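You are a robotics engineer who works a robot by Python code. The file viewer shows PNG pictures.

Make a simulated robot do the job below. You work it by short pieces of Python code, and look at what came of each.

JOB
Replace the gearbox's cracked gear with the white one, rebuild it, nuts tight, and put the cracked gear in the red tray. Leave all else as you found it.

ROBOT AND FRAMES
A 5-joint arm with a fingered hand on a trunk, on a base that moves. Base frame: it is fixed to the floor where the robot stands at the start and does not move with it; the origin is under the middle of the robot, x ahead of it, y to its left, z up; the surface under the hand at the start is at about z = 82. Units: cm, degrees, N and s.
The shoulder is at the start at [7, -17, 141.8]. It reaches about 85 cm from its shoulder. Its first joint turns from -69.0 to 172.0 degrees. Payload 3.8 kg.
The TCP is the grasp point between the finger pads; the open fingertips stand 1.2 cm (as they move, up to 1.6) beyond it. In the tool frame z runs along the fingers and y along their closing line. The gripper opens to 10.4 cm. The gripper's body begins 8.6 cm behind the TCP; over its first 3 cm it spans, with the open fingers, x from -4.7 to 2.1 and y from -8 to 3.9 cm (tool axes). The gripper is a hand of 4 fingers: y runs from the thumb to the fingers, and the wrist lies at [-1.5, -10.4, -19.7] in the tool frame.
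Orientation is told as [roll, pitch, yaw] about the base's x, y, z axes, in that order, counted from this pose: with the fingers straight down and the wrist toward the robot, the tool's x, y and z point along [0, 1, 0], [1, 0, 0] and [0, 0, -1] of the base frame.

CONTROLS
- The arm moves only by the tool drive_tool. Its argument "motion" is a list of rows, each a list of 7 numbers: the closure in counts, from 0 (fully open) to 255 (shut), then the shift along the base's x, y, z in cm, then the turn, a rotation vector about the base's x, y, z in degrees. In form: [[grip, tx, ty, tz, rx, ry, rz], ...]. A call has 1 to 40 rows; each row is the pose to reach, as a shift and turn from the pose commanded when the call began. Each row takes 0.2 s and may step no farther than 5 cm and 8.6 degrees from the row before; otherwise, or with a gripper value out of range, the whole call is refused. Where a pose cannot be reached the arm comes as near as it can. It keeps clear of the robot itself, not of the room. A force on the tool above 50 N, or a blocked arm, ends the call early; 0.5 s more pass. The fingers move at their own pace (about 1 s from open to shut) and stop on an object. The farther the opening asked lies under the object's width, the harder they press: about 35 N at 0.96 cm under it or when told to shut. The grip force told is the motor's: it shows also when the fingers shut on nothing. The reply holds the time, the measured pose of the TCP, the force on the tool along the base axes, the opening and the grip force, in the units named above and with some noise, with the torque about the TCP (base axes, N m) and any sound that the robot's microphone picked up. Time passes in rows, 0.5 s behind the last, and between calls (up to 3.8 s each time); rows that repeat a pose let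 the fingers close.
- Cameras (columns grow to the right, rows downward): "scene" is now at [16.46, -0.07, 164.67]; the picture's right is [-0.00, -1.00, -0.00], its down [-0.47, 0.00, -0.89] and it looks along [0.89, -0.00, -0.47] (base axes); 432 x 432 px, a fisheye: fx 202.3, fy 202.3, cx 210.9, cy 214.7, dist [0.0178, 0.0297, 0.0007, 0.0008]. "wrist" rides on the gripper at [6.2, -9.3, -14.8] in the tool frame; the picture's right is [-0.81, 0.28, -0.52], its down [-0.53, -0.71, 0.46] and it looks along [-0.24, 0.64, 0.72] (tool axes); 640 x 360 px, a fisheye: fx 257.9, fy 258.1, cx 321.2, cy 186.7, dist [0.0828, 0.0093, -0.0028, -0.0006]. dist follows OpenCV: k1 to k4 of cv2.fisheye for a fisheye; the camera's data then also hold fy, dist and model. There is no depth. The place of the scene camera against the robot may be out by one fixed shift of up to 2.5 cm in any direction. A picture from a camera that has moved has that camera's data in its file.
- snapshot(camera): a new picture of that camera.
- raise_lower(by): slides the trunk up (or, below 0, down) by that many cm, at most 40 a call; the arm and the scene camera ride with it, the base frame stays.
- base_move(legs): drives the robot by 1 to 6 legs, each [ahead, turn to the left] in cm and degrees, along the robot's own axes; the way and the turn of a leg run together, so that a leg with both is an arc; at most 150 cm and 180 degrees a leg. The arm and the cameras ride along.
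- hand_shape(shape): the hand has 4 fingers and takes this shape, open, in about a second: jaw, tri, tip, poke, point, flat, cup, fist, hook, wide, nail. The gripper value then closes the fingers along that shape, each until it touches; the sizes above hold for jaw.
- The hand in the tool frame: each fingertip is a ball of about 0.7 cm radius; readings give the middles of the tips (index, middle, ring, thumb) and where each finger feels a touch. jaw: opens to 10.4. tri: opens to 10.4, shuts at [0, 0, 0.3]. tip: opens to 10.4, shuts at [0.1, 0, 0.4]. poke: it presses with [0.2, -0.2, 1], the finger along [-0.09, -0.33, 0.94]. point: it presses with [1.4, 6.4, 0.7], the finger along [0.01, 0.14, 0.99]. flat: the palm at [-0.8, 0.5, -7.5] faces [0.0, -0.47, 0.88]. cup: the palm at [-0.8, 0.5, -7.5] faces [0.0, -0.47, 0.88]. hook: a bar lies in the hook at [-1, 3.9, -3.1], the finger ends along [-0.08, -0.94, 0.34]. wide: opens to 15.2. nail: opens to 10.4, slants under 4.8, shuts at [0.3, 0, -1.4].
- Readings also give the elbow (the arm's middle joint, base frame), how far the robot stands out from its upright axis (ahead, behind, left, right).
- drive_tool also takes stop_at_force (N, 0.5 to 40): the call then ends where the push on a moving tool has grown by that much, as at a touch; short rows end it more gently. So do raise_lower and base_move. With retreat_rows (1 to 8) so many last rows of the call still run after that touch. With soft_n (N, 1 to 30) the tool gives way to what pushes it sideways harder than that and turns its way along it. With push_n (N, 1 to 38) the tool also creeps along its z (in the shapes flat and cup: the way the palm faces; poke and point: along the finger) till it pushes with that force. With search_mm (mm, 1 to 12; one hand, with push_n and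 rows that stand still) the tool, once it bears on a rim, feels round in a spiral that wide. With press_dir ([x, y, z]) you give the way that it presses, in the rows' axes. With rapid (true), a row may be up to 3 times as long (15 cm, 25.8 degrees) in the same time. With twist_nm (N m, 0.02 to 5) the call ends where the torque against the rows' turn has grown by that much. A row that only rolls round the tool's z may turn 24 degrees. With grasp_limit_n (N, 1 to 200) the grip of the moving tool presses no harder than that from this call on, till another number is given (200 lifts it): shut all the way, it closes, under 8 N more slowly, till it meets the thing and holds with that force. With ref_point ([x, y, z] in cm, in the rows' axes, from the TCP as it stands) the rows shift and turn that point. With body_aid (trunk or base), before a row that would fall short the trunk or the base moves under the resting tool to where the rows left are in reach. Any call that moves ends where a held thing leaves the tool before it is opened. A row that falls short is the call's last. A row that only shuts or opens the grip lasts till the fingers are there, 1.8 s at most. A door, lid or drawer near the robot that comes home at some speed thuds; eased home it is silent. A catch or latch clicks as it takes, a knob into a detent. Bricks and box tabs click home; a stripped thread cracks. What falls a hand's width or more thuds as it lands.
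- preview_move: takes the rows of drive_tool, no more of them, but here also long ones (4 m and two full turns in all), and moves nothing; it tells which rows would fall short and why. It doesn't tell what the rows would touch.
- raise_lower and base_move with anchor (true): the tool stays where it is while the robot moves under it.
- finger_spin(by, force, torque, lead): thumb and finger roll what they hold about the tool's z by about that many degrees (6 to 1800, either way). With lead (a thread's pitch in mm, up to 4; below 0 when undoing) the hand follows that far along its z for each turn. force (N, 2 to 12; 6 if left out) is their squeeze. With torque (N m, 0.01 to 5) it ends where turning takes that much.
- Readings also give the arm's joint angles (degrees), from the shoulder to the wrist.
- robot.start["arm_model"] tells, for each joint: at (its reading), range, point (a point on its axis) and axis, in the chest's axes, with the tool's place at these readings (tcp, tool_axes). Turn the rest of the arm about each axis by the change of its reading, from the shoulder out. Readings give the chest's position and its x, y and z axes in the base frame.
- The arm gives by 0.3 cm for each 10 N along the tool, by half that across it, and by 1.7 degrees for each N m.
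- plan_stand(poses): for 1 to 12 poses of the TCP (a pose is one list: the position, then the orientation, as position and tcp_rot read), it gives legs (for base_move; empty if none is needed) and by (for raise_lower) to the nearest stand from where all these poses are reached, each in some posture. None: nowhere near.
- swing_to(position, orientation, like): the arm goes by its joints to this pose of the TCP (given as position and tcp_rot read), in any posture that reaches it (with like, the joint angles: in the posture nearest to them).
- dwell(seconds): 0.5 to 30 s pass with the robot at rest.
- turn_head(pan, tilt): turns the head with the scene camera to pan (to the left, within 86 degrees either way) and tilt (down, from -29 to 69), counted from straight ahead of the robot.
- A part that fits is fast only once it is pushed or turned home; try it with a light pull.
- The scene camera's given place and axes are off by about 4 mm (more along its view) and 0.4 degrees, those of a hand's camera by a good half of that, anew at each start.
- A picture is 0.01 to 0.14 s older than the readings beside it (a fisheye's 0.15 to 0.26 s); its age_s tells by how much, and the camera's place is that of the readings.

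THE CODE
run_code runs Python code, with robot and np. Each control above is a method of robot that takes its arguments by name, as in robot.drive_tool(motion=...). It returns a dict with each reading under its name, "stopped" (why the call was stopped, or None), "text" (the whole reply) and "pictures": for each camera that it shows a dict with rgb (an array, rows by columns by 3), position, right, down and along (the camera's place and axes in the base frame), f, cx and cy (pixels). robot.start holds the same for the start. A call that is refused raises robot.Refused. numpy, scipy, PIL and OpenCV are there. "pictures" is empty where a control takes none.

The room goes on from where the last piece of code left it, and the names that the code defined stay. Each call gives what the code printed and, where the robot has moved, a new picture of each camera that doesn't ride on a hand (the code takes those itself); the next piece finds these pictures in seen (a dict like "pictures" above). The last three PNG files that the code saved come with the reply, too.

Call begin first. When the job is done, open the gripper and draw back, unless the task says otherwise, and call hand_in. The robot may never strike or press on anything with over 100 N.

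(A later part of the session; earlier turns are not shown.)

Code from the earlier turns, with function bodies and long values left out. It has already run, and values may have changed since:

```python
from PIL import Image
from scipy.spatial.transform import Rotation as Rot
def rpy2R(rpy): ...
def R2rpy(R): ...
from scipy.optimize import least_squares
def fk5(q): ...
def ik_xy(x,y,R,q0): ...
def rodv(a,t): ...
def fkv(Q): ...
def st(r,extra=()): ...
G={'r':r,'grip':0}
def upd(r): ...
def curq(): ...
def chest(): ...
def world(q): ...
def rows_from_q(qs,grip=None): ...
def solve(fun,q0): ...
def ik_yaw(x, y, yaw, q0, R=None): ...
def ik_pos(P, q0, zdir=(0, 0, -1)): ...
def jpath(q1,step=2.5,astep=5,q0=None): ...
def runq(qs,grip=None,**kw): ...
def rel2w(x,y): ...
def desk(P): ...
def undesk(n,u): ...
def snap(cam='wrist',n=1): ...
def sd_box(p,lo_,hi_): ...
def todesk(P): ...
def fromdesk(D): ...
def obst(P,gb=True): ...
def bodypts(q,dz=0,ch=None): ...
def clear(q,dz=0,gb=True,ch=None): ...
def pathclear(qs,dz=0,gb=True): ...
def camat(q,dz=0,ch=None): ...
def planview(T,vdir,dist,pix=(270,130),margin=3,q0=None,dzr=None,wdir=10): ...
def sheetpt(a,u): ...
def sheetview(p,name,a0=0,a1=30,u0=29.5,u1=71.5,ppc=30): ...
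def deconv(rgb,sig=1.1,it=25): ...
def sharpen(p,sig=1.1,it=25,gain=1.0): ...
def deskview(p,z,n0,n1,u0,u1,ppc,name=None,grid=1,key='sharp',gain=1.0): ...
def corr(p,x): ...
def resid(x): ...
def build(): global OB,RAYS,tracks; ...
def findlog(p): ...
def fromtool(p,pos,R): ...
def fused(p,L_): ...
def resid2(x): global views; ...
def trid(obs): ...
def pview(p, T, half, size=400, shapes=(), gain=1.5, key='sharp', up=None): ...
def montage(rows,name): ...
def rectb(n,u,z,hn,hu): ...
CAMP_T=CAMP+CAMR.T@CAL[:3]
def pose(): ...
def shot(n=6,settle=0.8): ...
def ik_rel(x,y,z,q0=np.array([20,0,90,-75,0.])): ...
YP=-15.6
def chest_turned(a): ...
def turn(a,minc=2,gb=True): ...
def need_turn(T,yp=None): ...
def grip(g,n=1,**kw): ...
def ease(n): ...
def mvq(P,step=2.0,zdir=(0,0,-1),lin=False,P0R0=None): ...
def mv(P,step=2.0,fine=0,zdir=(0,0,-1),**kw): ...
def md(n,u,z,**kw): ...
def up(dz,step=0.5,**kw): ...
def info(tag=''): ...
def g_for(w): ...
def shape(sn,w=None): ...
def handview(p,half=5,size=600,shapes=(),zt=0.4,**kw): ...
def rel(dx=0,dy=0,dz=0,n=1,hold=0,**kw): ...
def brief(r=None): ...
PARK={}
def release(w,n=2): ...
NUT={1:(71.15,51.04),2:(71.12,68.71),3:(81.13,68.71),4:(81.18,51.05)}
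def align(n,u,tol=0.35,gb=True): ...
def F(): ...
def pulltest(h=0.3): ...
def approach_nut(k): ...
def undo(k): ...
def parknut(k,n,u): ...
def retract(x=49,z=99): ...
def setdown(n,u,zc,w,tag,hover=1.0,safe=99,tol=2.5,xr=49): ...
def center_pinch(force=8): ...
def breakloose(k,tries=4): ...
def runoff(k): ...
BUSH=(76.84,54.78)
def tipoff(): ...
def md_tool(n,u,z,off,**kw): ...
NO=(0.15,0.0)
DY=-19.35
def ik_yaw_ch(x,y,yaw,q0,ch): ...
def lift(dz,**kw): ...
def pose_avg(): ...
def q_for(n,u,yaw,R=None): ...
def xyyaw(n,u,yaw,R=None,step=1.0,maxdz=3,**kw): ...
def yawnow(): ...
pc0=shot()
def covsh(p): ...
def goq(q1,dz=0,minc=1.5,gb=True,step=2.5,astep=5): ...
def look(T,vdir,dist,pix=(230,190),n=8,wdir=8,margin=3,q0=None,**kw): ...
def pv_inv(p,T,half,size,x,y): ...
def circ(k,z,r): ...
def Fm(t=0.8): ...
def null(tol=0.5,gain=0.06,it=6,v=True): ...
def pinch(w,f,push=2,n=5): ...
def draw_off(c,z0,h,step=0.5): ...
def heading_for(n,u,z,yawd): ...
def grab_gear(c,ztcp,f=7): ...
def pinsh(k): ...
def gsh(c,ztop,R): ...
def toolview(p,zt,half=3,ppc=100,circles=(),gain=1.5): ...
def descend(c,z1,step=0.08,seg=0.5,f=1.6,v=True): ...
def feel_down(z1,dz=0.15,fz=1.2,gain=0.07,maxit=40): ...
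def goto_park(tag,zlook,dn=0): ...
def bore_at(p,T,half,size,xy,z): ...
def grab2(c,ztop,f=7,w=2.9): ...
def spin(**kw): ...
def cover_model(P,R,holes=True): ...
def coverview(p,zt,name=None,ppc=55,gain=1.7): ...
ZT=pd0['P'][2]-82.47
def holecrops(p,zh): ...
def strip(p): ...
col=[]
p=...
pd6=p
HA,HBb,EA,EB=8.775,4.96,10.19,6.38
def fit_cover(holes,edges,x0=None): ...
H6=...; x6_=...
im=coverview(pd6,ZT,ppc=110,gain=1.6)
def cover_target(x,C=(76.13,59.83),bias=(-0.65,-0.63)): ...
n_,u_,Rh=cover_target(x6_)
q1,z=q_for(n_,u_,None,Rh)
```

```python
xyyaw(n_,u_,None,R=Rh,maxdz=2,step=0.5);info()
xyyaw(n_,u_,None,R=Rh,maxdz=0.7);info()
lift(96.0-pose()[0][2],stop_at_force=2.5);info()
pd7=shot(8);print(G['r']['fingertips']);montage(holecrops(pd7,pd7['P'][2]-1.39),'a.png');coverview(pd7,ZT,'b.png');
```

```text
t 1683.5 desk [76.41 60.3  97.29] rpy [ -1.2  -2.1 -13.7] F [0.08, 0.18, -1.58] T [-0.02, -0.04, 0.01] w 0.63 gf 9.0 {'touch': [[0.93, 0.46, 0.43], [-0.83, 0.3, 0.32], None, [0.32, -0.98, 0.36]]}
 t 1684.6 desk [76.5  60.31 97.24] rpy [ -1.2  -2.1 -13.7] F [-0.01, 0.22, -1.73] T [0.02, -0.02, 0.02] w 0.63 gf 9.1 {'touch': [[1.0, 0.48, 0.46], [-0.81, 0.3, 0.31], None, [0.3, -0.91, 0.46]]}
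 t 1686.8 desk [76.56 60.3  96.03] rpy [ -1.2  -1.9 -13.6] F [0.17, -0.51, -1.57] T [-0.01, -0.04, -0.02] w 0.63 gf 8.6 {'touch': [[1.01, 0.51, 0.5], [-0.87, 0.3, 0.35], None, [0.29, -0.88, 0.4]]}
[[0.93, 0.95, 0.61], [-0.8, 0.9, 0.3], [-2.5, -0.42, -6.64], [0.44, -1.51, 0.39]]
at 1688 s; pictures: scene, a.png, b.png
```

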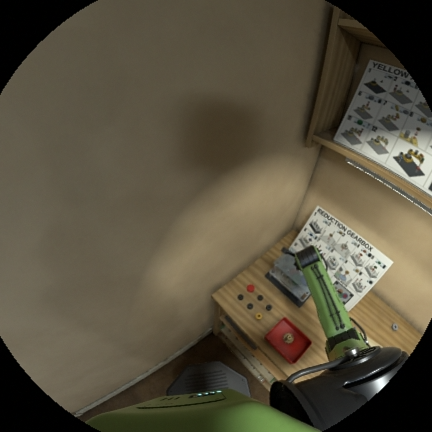

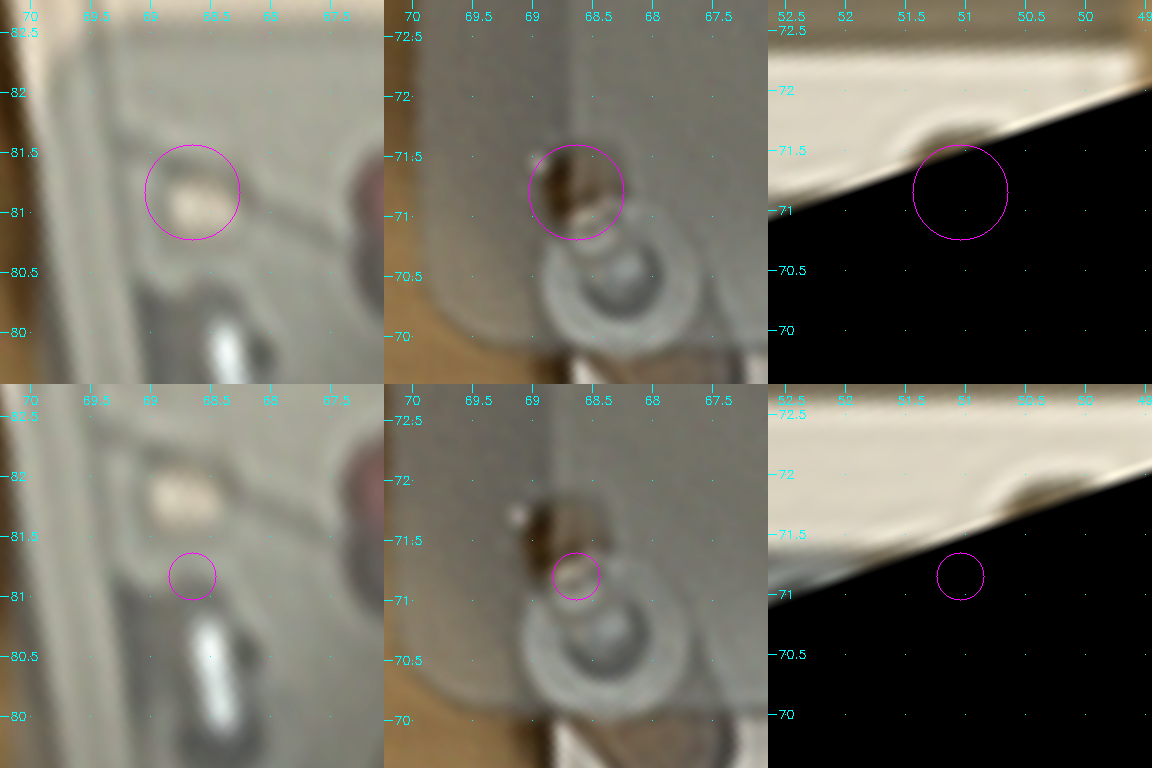

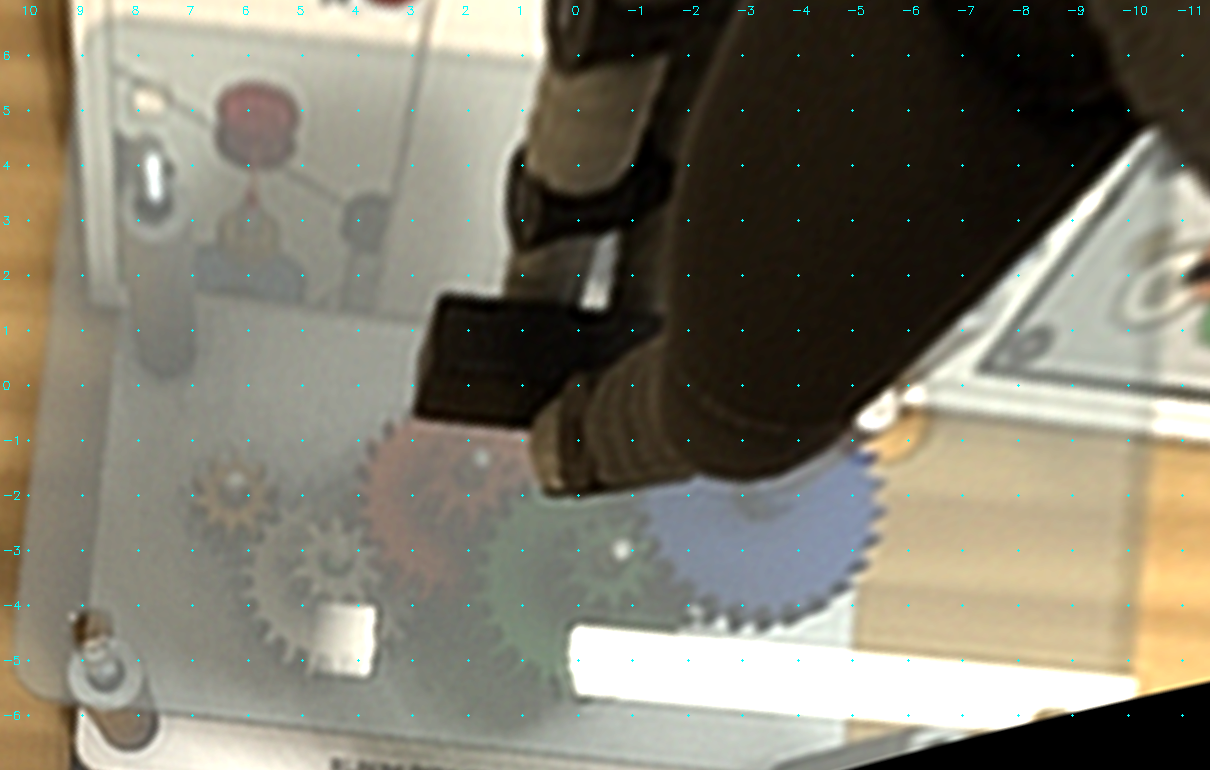

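```python
for i in range(7):
    r=robot.raise_lower(by=-0.33,stop_at_force=2.5);upd(r);s_=r['stopped'];upd(robot.dwell(seconds=0.8));brief()
    if s_ or F()[2]>0.3 or pose()[0][2]<94.0: break
pd8=shot(8);montage(holecrops(pd8,pd8['P'][2]-1.39),'a.png')
montage([[pview(q_,(76.15,61,93),11,700,gain=1.6) for q_ in (pc0,pd8)]],'b.png')
```

```text
[76.57 60.26 95.71] F [0.02, 0.06, -1.71] T [0.06, -0.01, 0.02] w 0.63 gf 8.9 [[1.05, 0.5, 0.54], [-0.78, 0.34, 0.22], None, [0.28, -0.92, 0.44]] {}
STOPPED: the force on the tool changed by as much as was asked; the commanded pose is now the measured one
[76.56 60.31 95.5 ] F [-0.72, 0.21, -1.39] T [0.0, 0.04, -0.01] w 0.63 gf 8.9 [[1.07, 0.51, 0.52], [-0.8, 0.31, 0.24], None, [0.25, -0.92, 0.43]] {}
at 1692 s; pictures: scene, a.png, b.png
```

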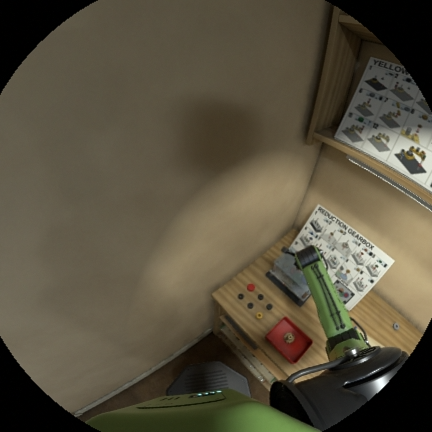

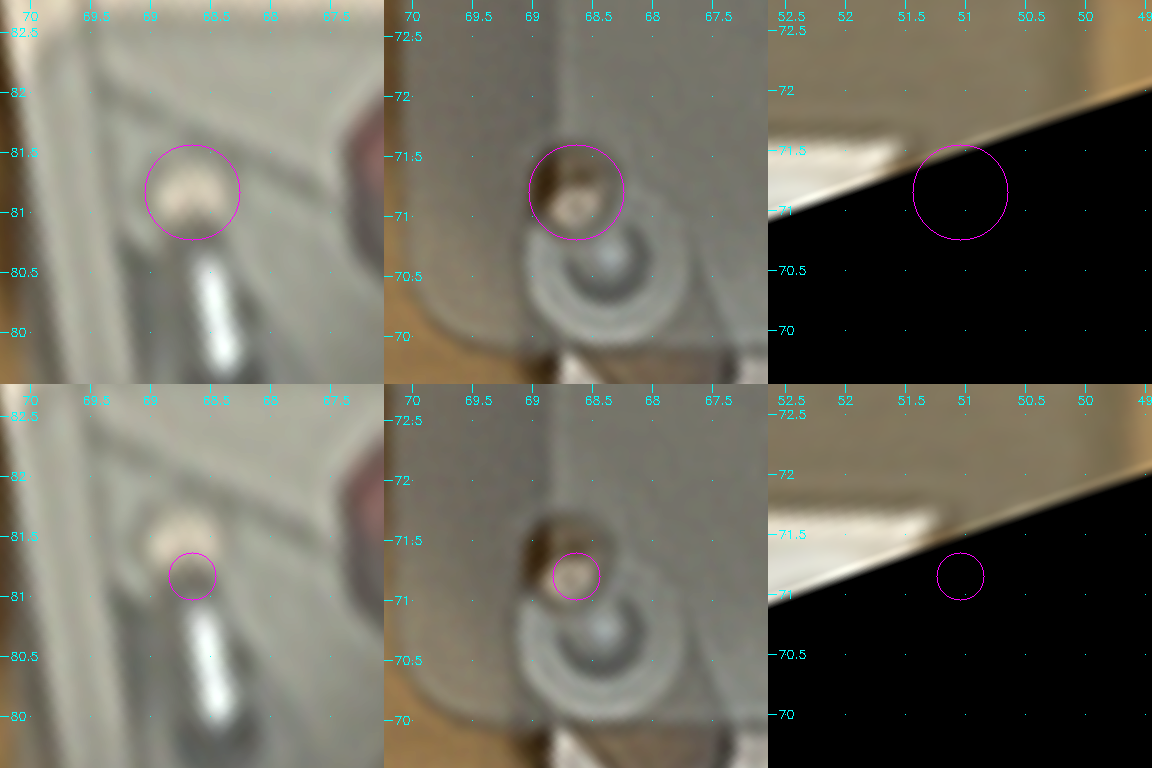

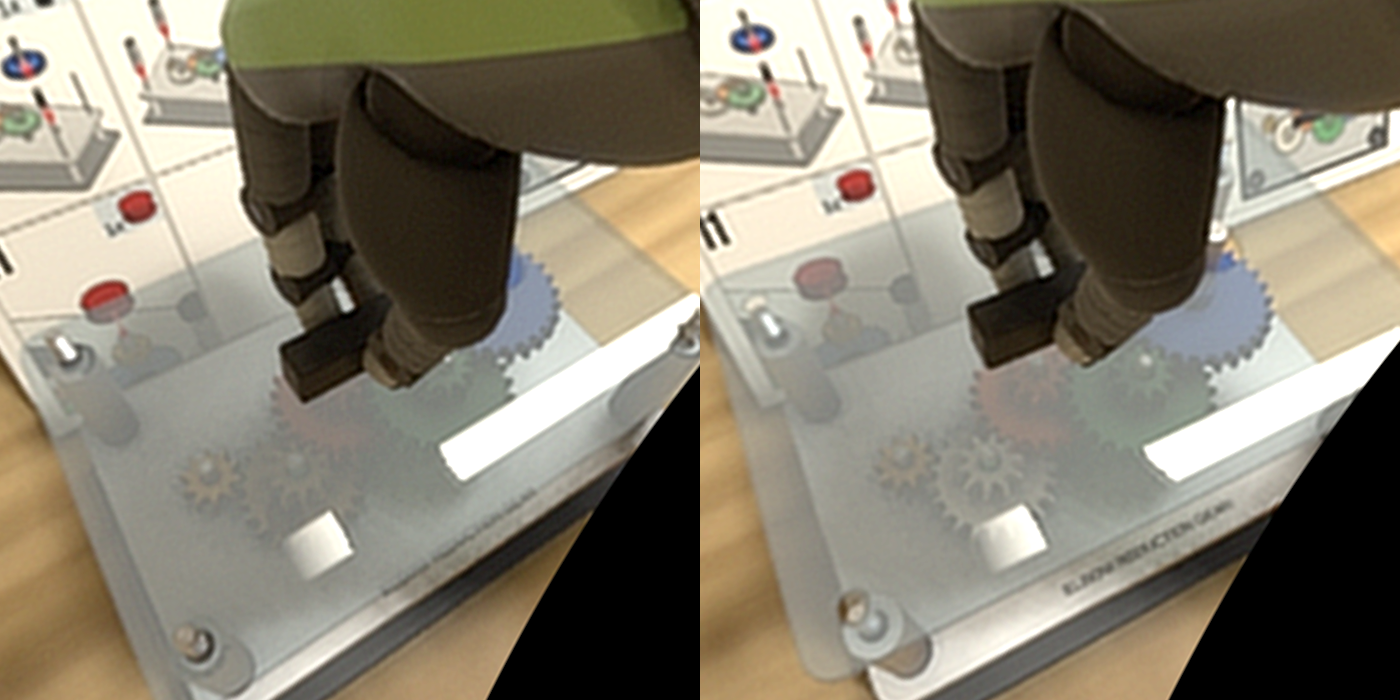

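```python
for i in range(8):
    r=robot.raise_lower(by=-0.25,stop_at_force=4);upd(r);s_=r['stopped'];upd(robot.dwell(seconds=0.8));brief()
    if s_ or F()[2]>0.3 or pose()[0][2]<93.95: break
pd8=shot(8);montage(holecrops(pd8,pd8['P'][2]-1.39),'a.png')
montage([[pview(q_,(76.15,61,93),11,700,gain=1.6) for q_ in (pc0,pd8)]],'b.png')
```

```text
[76.56 60.26 95.31] F [-0.99, -0.29, -0.65] T [0.05, 0.01, 0.01] w 0.63 gf 9.6 [[0.98, 0.53, 0.5], [-0.81, 0.29, 0.28], None, [0.3, -0.93, 0.46]] {}
[76.54 60.21 94.96] F [-1.51, 0.18, -2.04] T [0.01, 0.01, 0.01] w 0.64 gf 9.0 [[1.0, 0.47, 0.41], [-0.73, 0.34, 0.29], None, [0.43, -1.02, 0.38]] {}
[76.55 60.33 94.74] F [-1.7, 0.33, -1.89] T [-0.04, -0.02, 0.0] w 0.68 gf 9.4 [[0.97, 0.52, 0.41], [-0.77, 0.29, 0.29], None, [0.39, -0.99, 0.42]] {}
[76.59 60.29 94.49] F [-1.19, 0.28, -0.93] T [0.0, -0.01, 0.02] w 0.68 gf 9.2 [[1.05, 0.45, 0.36], [-0.77, 0.32, 0.29], None, [0.38, -1.07, 0.39]] {}
[76.48 60.2  94.25] F [-1.51, 0.32, -1.17] T [-0.02, -0.01, 0.01] w 0.69 gf 9.5 [[1.01, 0.46, 0.44], [-0.9, 0.28, 0.31], None, [0.4, -0.98, 0.37]] {}
[76.59 60.3  94.08] F [-1.17, -0.24, 0.56] T [0.0, 0.03, 0.0] w 0.69 gf 8.6 [[1.01, 0.47, 0.45], [-0.79, 0.3, 0.33], None, [0.41, -1.01, 0.47]] {}
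at 1702 s; pictures: scene, a.png, b.png
```

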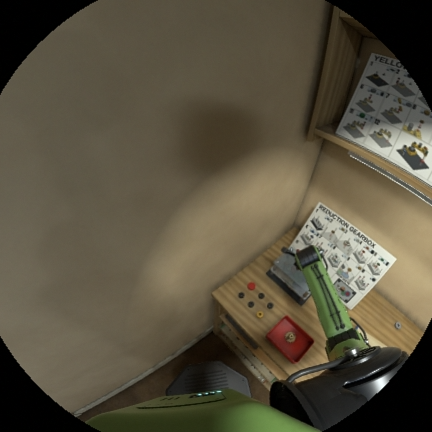

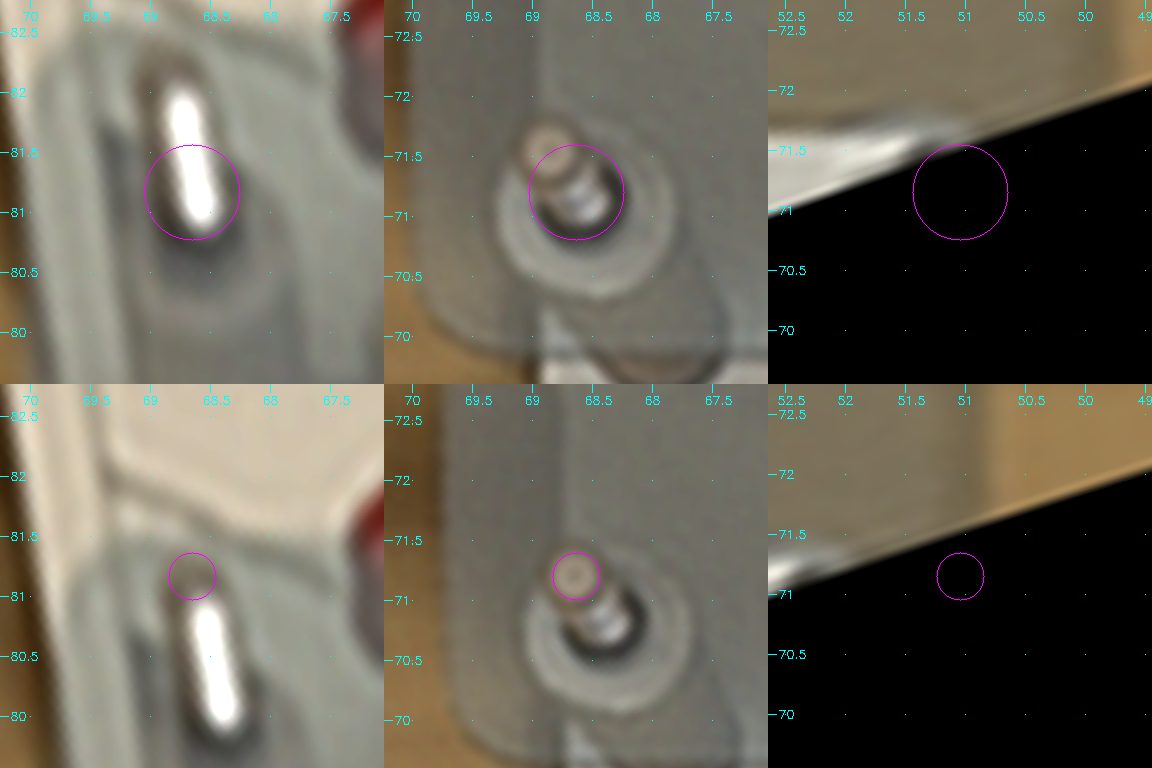

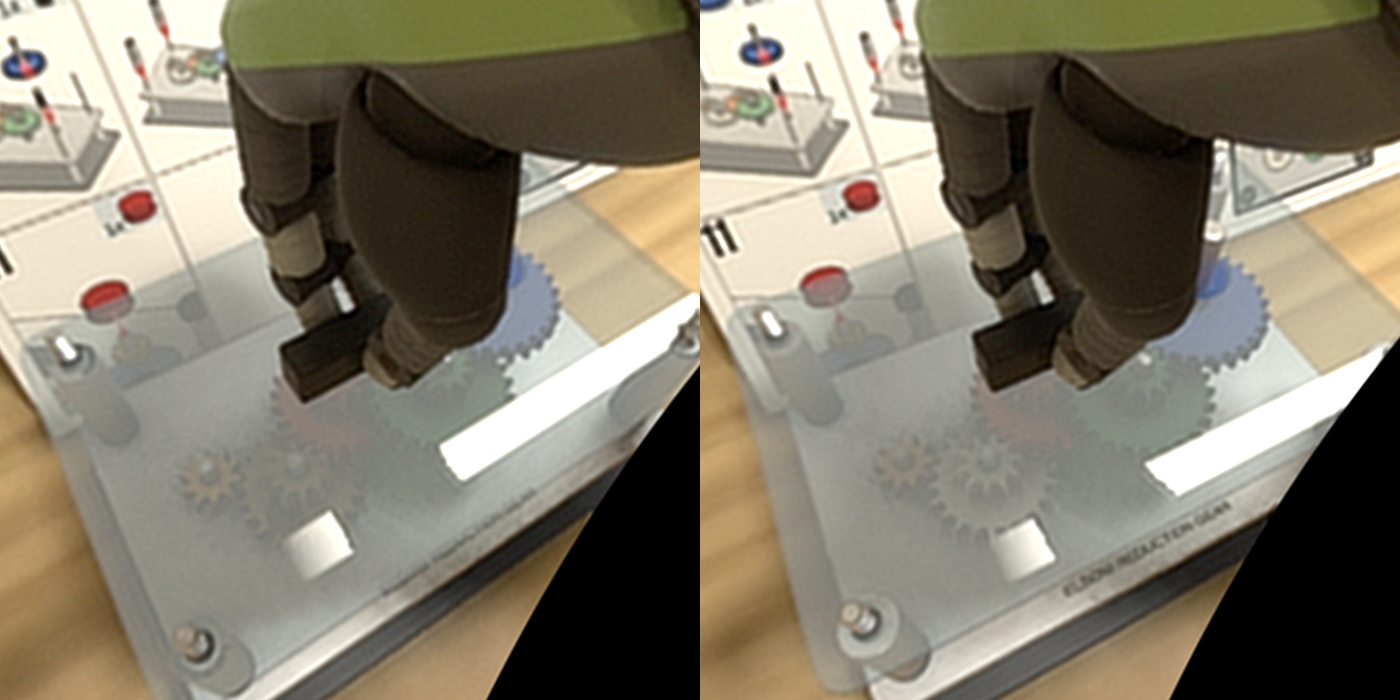

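```python
release(3.2);info()
lift(6);info()
r=turn(-25);info()
qh,e=ik_rel(52,YP,-35);r=goq(qh,136.4-G['r']['chest position'][2]);info()
shape('nail',3.7)
align(*BUSH);md(72,51,98);pe1=shot(8);md(80,53,99);pe2=shot(8);md(76,53,101)
montage([[pview(pe1,(*NUT[k],93),2,340,gain=1.4,shapes=[(*NUT[k],92.65,0.4)]) for k in (1,2,3,4)]],'a.png')
montage([[pview(pe1,(76,59,91),12,700,gain=1.4),pview(pe2,(76,59,91),12,700,gain=1.4)]],'b.png')
```

```text
t 1704.2 desk [76.56 60.3  93.99] rpy [ -1.2  -2.  -13.7] F [0.02, -0.6, -0.22] T [0.0, 0.04, 0.04] w 3.23 gf 0.0 {}
 t 1706.3 desk [ 76.62  60.21 100.06] rpy [ -1.2  -2.1 -13.7] F [-0.02, 0.37, -0.14] T [-0.02, 0.02, 0.0] w 3.23 gf 0.0 {}
 t 1709.0 desk [78.83 31.63 99.95] rpy [ -1.2  -2.  -38.8] F [0.21, -0.39, 0.06] T [-0.02, 0.0, 0.0] w 3.23 gf 0.0 {}
 t 1714.7 desk [ 64.48  59.06 101.58] rpy [ 0.1 -0.  16.4] F [-0.3, -0.2, 0.5] T [0.02, -0.03, 0.0] w 3.23 gf 0.1 {}
heading [26.29, 34.39, 6.6] left -0.12
at 1726 s; pictures: scene, a.png, b.png
```

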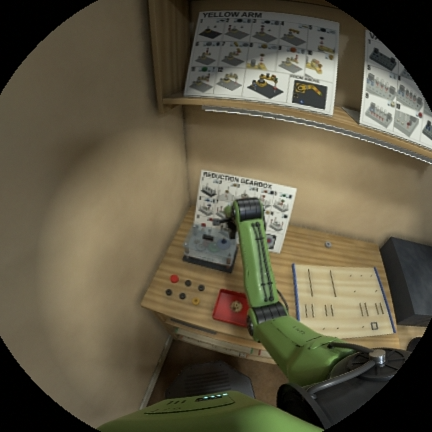

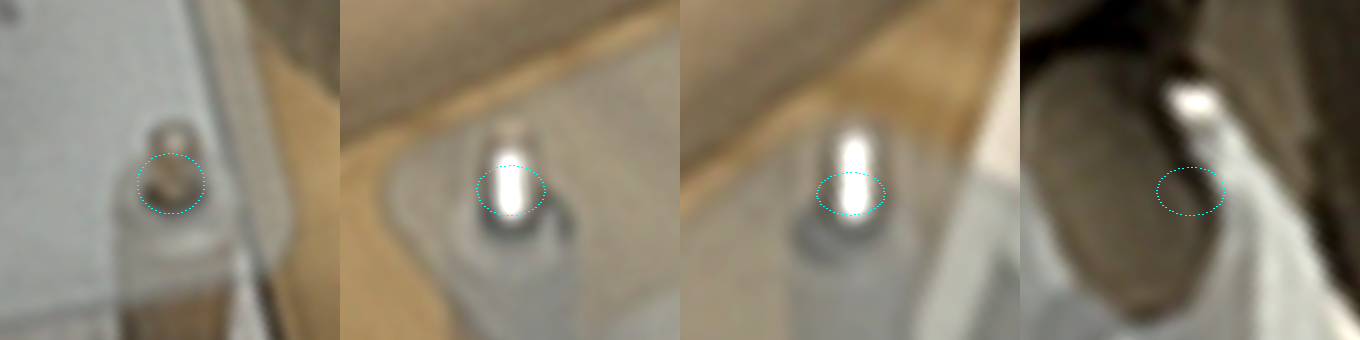

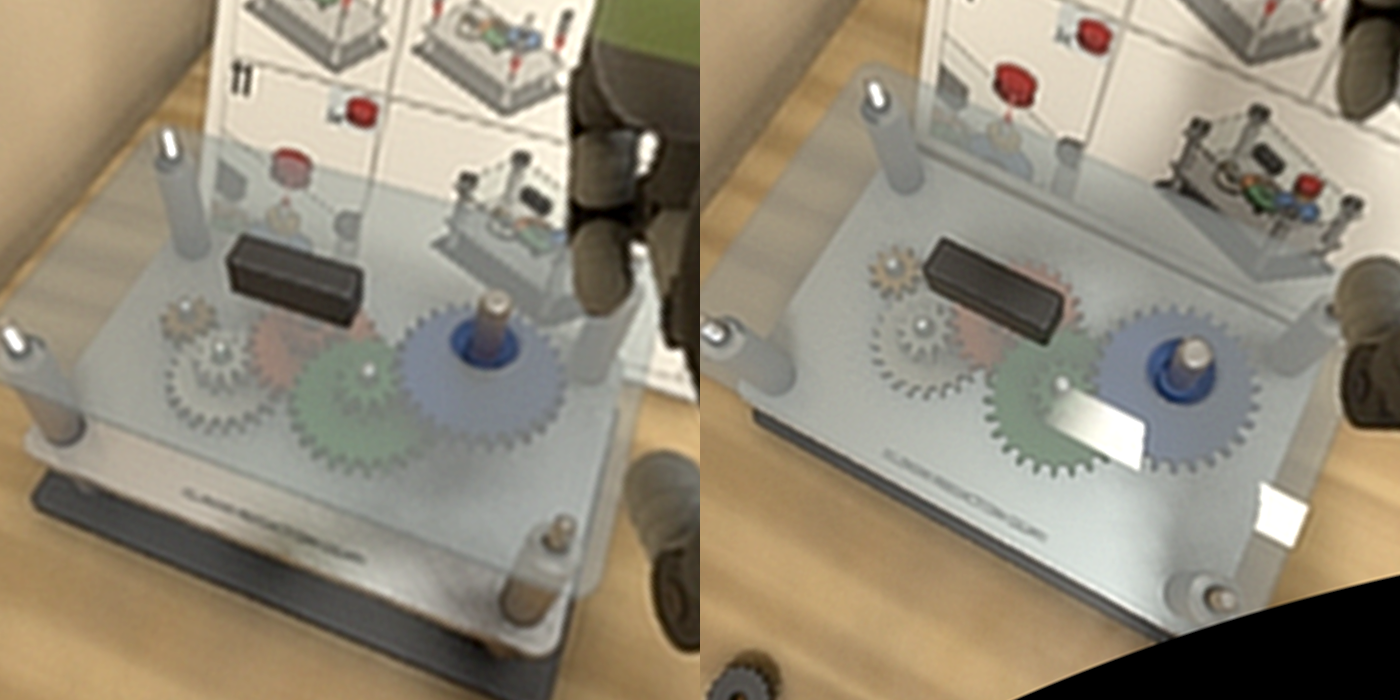

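```python
import inspect, time
retract(46,101);brief()
p=goto_park('bush',86.5)
c=PARK['bush']['c']
info()
a=pview(p,(c[0],c[1],83),2.5,500,[(c[0],c[1],83.1,1.35)])
b=handview(p,6,500)
montage([[a,b]],'a.png')
print(G['r']['fingertips'])
```

```text
[ 61.42  47.25 101.06] F [-0.5, -0.4, 0.6] T [0.0, -0.01, -0.01] w 3.69 gf 0.0 None {}
heading [26.32, 34.56, 25.7] left 0.13
 t 1736.0 desk [53.38 58.91 86.39] rpy [-0.1 -0.2 25.7] F [0.24, -0.18, 0.36] T [-0.01, -0.01, 0.0] w 3.69 gf 0.0 {}
[[0.19, 2.59, -1.41], [-0.89, -0.45, -4.7], [-2.5, -0.7, -5.5], [0.08, -2.59, -1.52]]
at 1736 s; pictures: scene, a.png
```

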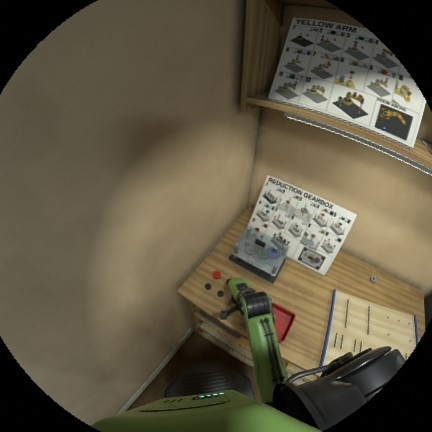

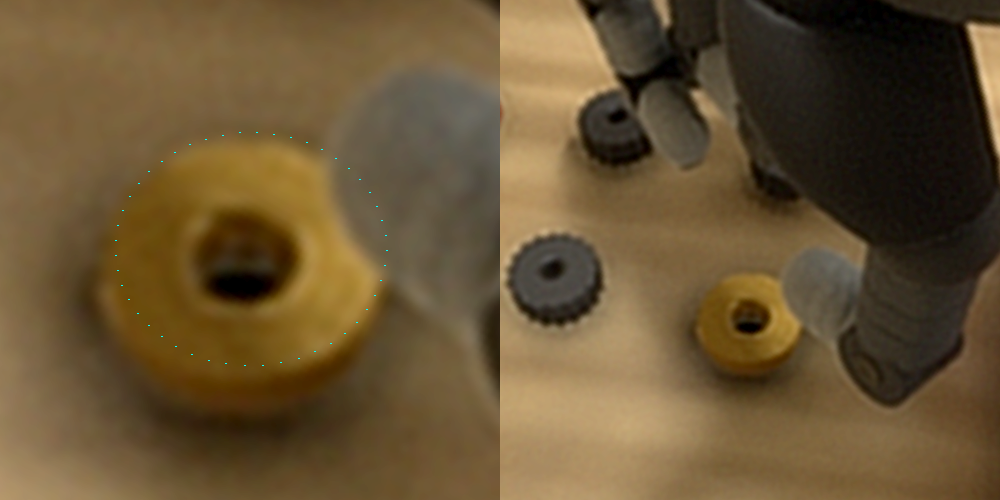

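```python
T=(c[0],c[1],83)
for z in (82.9,83.0,83.1,83.2): print(z,bore_at(p,T,2.5,500,(243,257),z).round(2))
pb0=p
md(c[0]+3.5,c[1]+3,86.5,fine=1);pb1=shot()
md(c[0]+2,c[1]-1,85,fine=1);pb2=shot()
rows=[[deskview(q_,83.1,51,56,56.3,61.3,80,gain=1.4) for q_ in (pb0,pb1,pb2)],[pview(q_,T,2.5,400) for q_ in (pb0,pb1,pb2)]]
montage(rows,'a.png')
```

```text
82.9 [53.34 58.91 82.9 ]
83.0 [53.29 58.9  83.  ]
83.1 [53.23 58.89 83.1 ]
83.2 [53.17 58.88 83.2 ]
at 1742 s; pictures: scene, a.png
```

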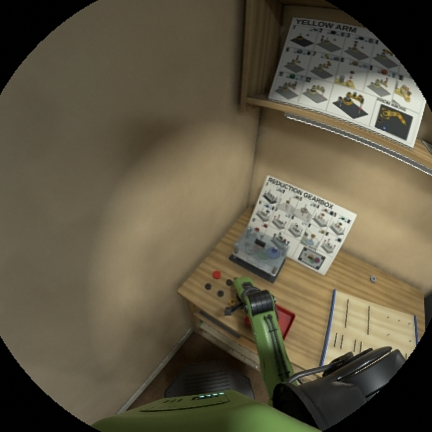

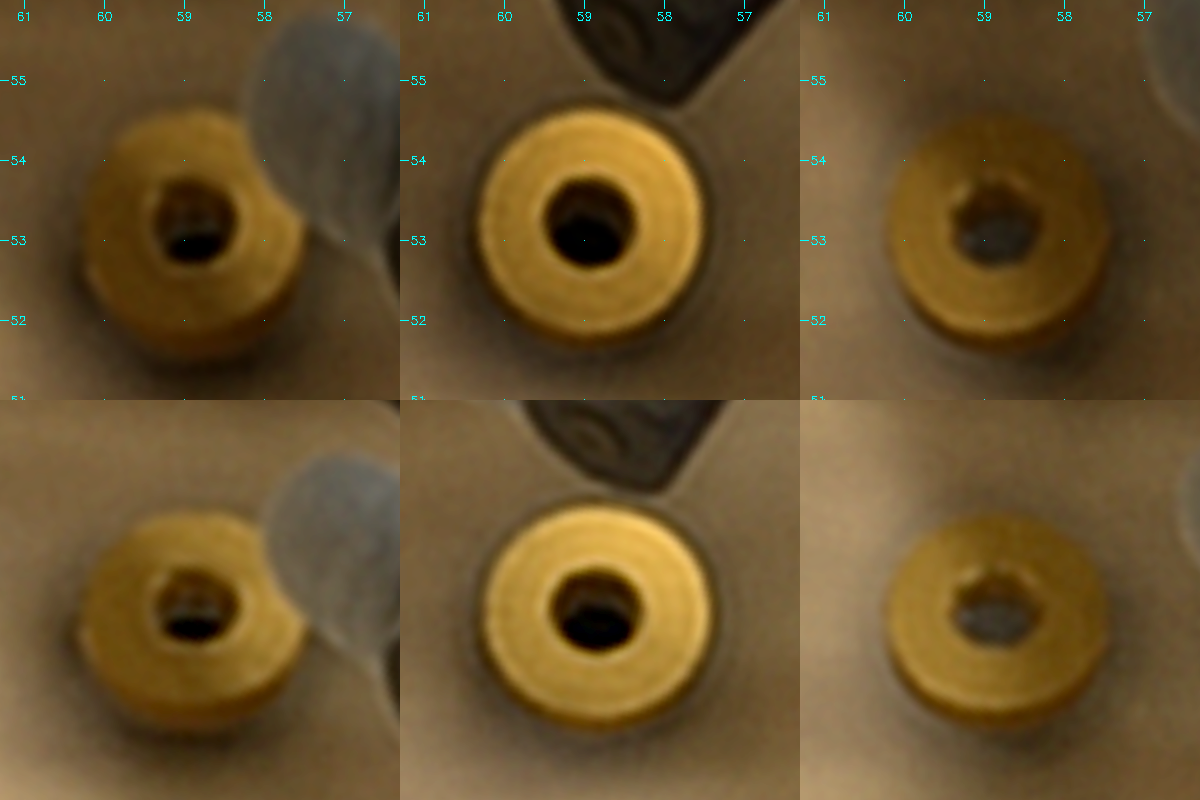

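```python
cb=(53.24,58.9)
md_tool(cb[0],cb[1],85,NO,fine=1);md_tool(cb[0],cb[1],83.0,NO,step=0.5,fine=2,stop_at_force=3);brief()
p1=shot()
r=md_tool(cb[0],cb[1],81.85,NO,step=0.15,fine=1,stop_at_force=2.5);print(r['stopped']);Fm();brief()
p2=shot()
montage([[handview(p1,3.5,500,zt=-0.5),handview(p2,3.5,500,zt=-0.5)]],'a.png')
```

```text
[53.28 58.79 82.92] F [1.2, -0.4, 0.3] T [0.01, -0.02, 0.02] w 3.69 gf 0.1 None {}
None
[53.23 58.78 81.84] F [0.15, 0.16, -0.06] T [0.0, -0.01, 0.0] w 3.69 gf 0.1 None {}
at 1755 s; pictures: scene, a.png
```

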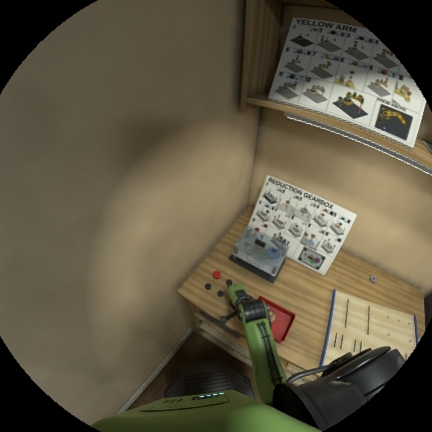

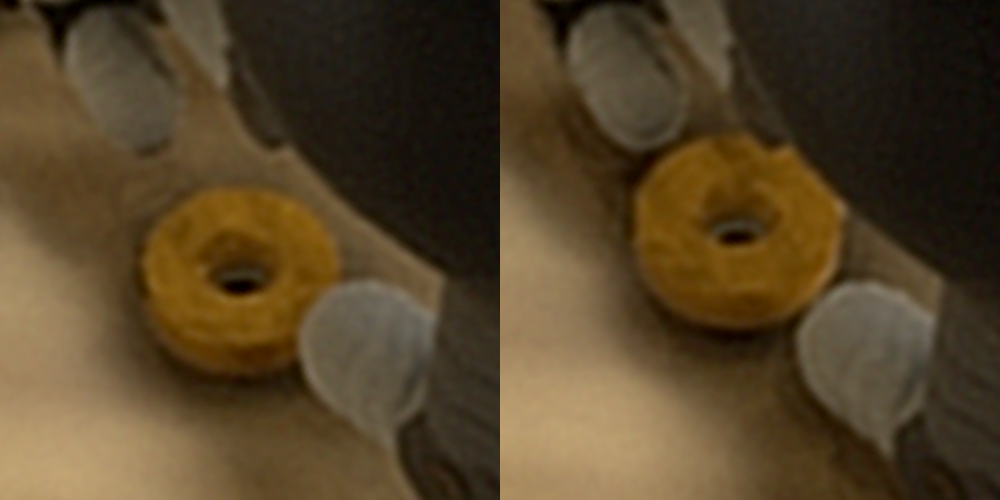

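```python
rel(dz=-0.14,hold=1)
grip(g_for(1.6),5,grasp_limit_n=5);Fm();brief();print(G['r']['fingertips'])
p1=shot()
up(1.5,0.3);Fm();brief()
p2=shot()
montage([[handview(p1,3.5,500,zt=-0.5),handview(p2,3.5,500,zt=-0.5)]],'a.png')
```

```text
[53.29 58.74 81.79] F [0.04, -0.29, 0.47] T [0.04, 0.03, 0.03] w 2.35 gf 4.9 [[0.28, 1.41, -1.39], None, None, [0.2, -1.46, -1.39]] {}
[[0.24, 1.87, -1.38], [-0.87, -0.24, -5.71], [-2.47, -0.54, -6.37], [0.23, -1.96, -1.43]]
[53.28 58.76 83.21] F [-0.11, 0.1, -0.61] T [0.02, 0.01, 0.04] w 2.35 gf 4.6 [[0.22, 1.45, -1.43], None, None, [0.3, -1.4, -1.42]] {}
at 1762 s; pictures: scene, a.png
```

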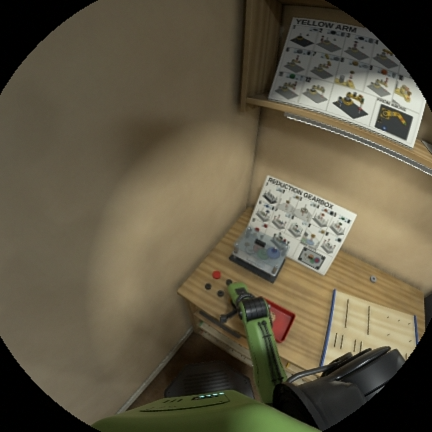

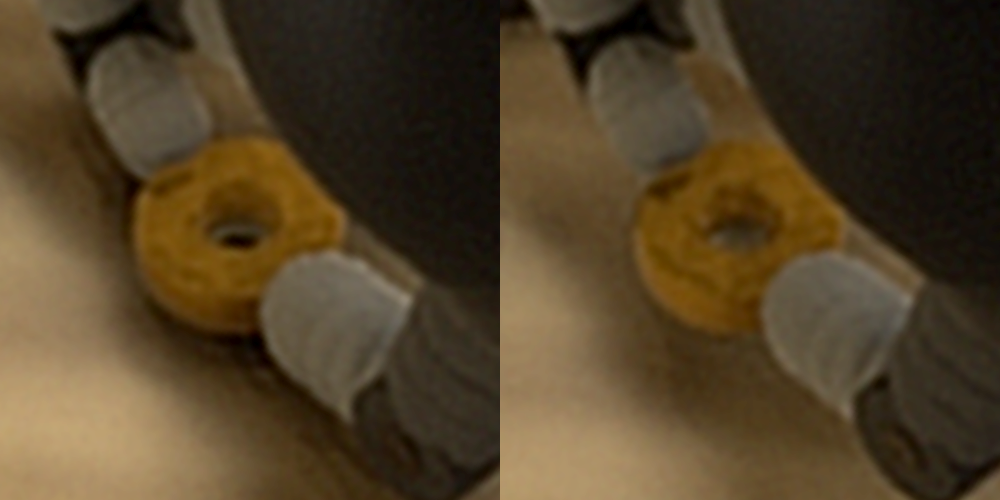

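```python
montage([[toolview(p2,zt,2.2,100,[(0.2,-0.03,1.38),(0.2,-0.03,0.55)],gain=1.8) for zt in (-1.3,-1.45,-1.6)]],'a.png')
upd(robot.dwell(seconds=2));brief();print(G['r']['fingertips'])
```

```text
[53.28 58.76 83.21] F [0.04, 0.15, -0.43] T [-0.02, 0.01, 0.02] w 2.32 gf 5.1 [[0.2, 1.39, -1.33], None, None, [0.26, -1.43, -1.35]] {}
[[0.33, 1.9, -1.38], [-0.87, -0.24, -5.71], [-2.54, -0.49, -6.4], [0.23, -1.96, -1.43]]
at 1764 s; pictures: scene, a.png
```

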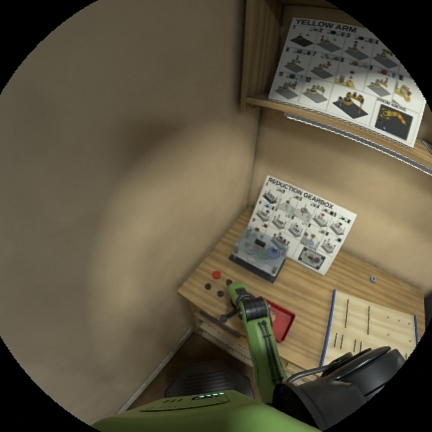

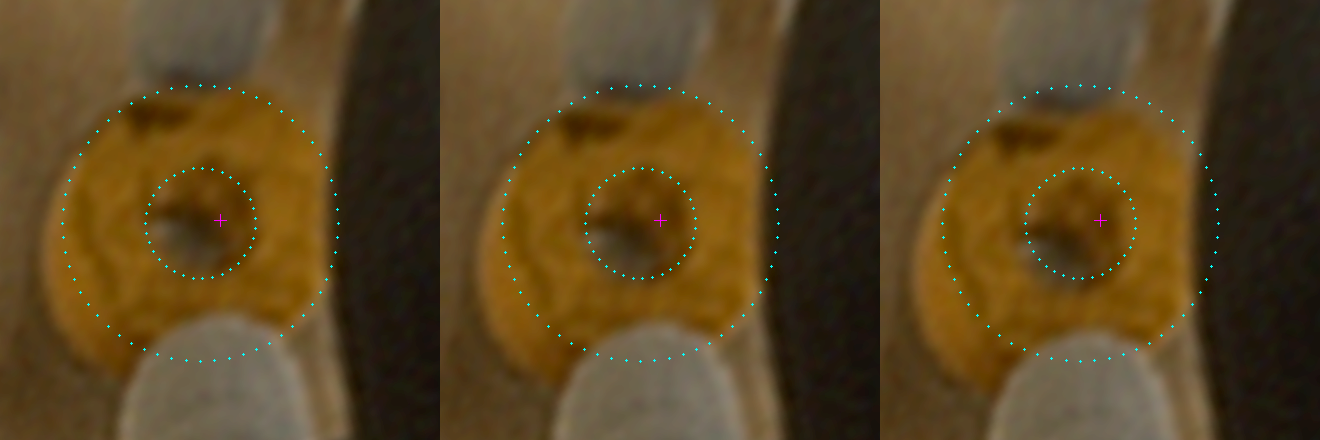

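```python
up(-1.1,0.3);r=up(-0.4,0.1,stop_at_force=1.8);Fm();brief()
release(3.5);brief()
z=pose()[0][2];rel(dz=81.56-z,n=2,hold=2);Fm();brief()
grip(g_for(1.6),5,grasp_limit_n=6);Fm();brief();print(G['r']['fingertips'])
up(1.5,0.3);Fm(2);brief();print(G['r']['fingertips'])
p2=shot()
montage([[toolview(p2,zt,2.2,100,[(0.2,-0.03,1.38),(0.2,-0.03,0.55)],gain=1.8) for zt in (-1.4,-1.55,-1.7)]],'a.png')
```

```text
[53.29 58.78 81.82] F [0.13, 0.7, 0.4] T [0.0, -0.01, 0.01] w 2.34 gf 5.2 [[0.17, 1.44, -1.29], None, None, [0.19, -1.39, -1.38]] {}
[53.28 58.77 81.81] F [0.02, 0.46, -0.05] T [0.0, -0.02, 0.0] w 3.46 gf 0.2 None {}
[53.24 58.8  81.57] F [-0.12, 0.13, 0.12] T [0.01, -0.01, 0.04] w 3.46 gf 0.1 None {}
[53.27 58.76 81.57] F [-0.19, -0.22, 0.51] T [0.01, -0.01, 0.0] w 2.17 gf 5.6 [[0.2, 1.27, -1.29], None, None, [0.2, -1.39, -1.44]] {}
[[0.28, 1.79, -1.25], [-0.97, -0.2, -5.86], [-2.64, -0.44, -6.61], [0.27, -2.02, -1.51]]
[53.23 58.81 82.98] F [-0.01, 0.11, -0.51] T [-0.01, 0.01, 0.0] w 2.13 gf 6.2 [[0.16, 1.32, -1.28], None, None, [0.23, -1.41, -1.39]] {}
[[0.28, 1.79, -1.25], [-0.97, -0.2, -5.86], [-2.64, -0.44, -6.61], [0.25, -2.04, -1.55]]
at 1778 s; pictures: scene, a.png
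```

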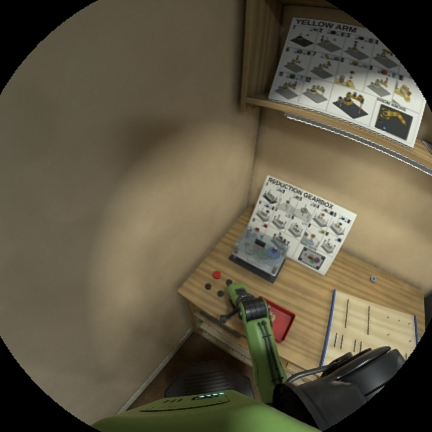

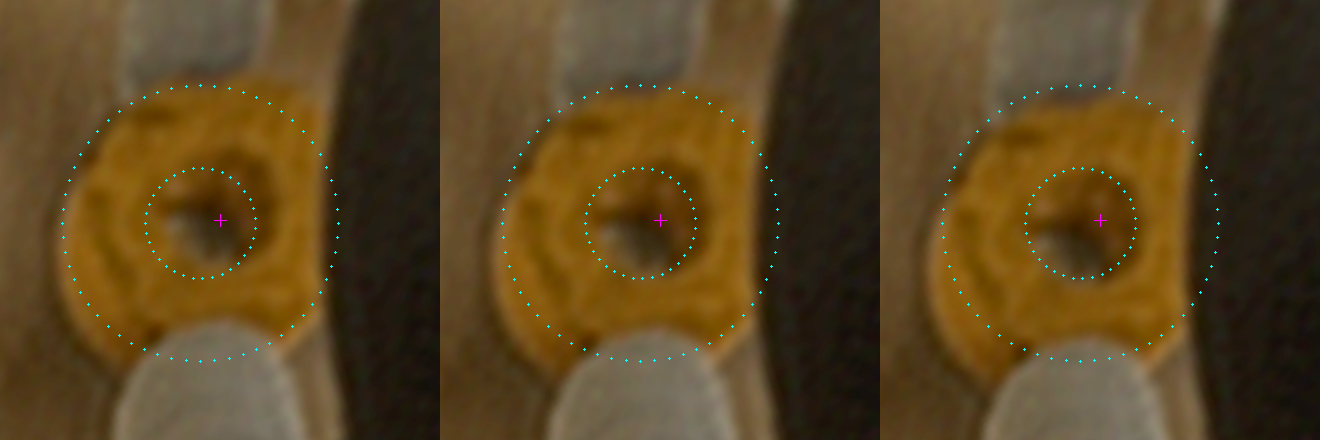

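```python
BO=(0.15,-0.02)
up(15,1.5);brief()
align(*BUSH);brief()
md_tool(76.86,54.76,98,BO,step=1.5);md_tool(76.86,54.76,96,BO,step=1,fine=2);brief()
p=shot()
a=pview(p,(76.86,54.76,94.5),3,600,[(76.86,54.76,94.55,0.5),(76.86,54.76,92.65,1.05)],gain=1.8)
b=toolview(p,-1.6,3,100,[(BO[0],BO[1],1.38),(BO[0],BO[1],0.55)],gain=1.8)
montage([[a,b]],'a.png')
```

```text
[53.15 58.72 98.03] F [-0.7, 1.2, -0.3] T [0.0, 0.0, 0.02] w 2.13 gf 5.9 [[0.23, 1.27, -1.34], None, None, [0.23, -1.44, -1.54]] {}
heading [26.08, 34.36, 6.8] left 0.02
[56.83 45.03 97.97] F [0.08, -0.1, 0.03] T [-0.01, 0.0, 0.04] w 2.13 gf 6.1 [[0.19, 1.29, -1.37], None, None, [0.24, -1.39, -1.57]] {}
[76.95 54.71 96.01] F [-0.1, -0.2, -0.2] T [0.0, -0.01, 0.0] w 2.13 gf 5.8 [[0.29, 1.36, -1.25], None, None, [0.2, -1.42, -1.41]] {}
at 1792 s; pictures: scene, a.png
```

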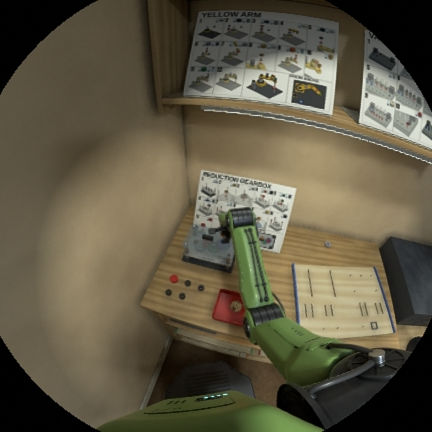

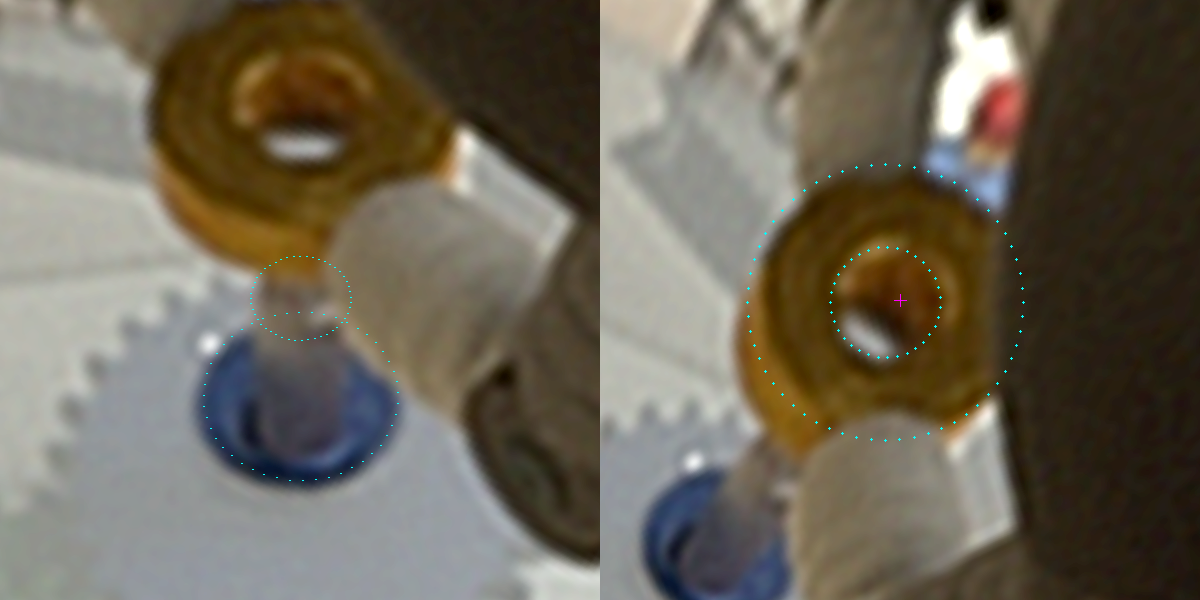

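```python
T=(76.86,54.76,94.5)
for z in (97.45,97.55,97.65): print(z,bore_at(p,T,3,600,(303,103),z).round(2))
print('hole',bore_at(p,T,3,600,(297,402),92.65).round(2))
print('shaft',bore_at(p,T,3,600,(299,298),94.55).round(2))
# bottom opening of the bore: its far edge
for z in (96.45,96.55): print(z,bore_at(p,T,3,600,(300,130),z).round(2))
print(todesk(p['position']).round(2))
```

```text
97.45 [76.99 54.71 97.45]
97.55 [76.92 54.72 97.55]
97.65 [76.84 54.73 97.65]
hole [76.76 54.8  92.65]
shaft [76.85 54.77 94.55]
96.45 [77.48 54.67 96.45]
96.55 [77.4  54.68 96.55]
[ 66.18  56.35 111.06]
at 1792 s; pictures: none, as the robot has not moved
```

```python
md(76.89,54.75,94.4,step=0.4,fine=2,stop_at_force=3);brief()
ok=feel_down(93.3,dz=0.15,fz=1.0);print(ok);brief()
p=shot()
a=pview(p,(76.86,54.76,94.5),3,600,[(76.86,54.76,94.55,0.5),(76.86,54.76,92.65,1.05)],gain=1.8)
b=toolview(p,-1.6,3,100,[(BO[0],BO[1],1.38),(BO[0],BO[1],0.55)],gain=1.8)
montage([[a,b]],'a.png')
```

```text
[76.96 54.8  94.39] F [-0.3, -0.3, -1.4] T [0.03, -0.01, 0.01] w 2.13 gf 6.2 [[0.19, 1.39, -1.35], None, None, [0.15, -1.42, -1.51]] {}
   [76.97 54.8  94.38] [ 0.19  0.03 -0.16] 2.13
   [76.89 54.75 94.27] [ 0.03 -0.1  -0.41] 2.13
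   [76.95 54.72 94.04] [-0.02 -0.07 -0.62] 2.13
   [76.89 54.76 93.9 ] [-0.14 -0.11 -0.32] 2.13
   [76.92 54.77 93.77] [-0.22  0.07 -0.26] 2.13
   [76.98 54.67 93.59] [ 0.12  0.32 -0.42] 2.13
   [76.95 54.76 93.48] [ 0.1  -0.   -0.79] 2.13
   [76.93 54.78 93.34] [ 0.26 -0.05 -0.23] 2.13
   [76.93 54.78 93.3 ] [ 0.17  0.02 -0.56] 2.13
True
[76.93 54.78 93.3 ] F [0.17, 0.04, -0.56] T [0.02, 0.0, 0.0] w 2.13 gf 5.9 [[0.16, 1.29, -1.38], None, None, [0.19, -1.35, -1.46]] {}
at 1808 s; pictures: scene, a.png
```

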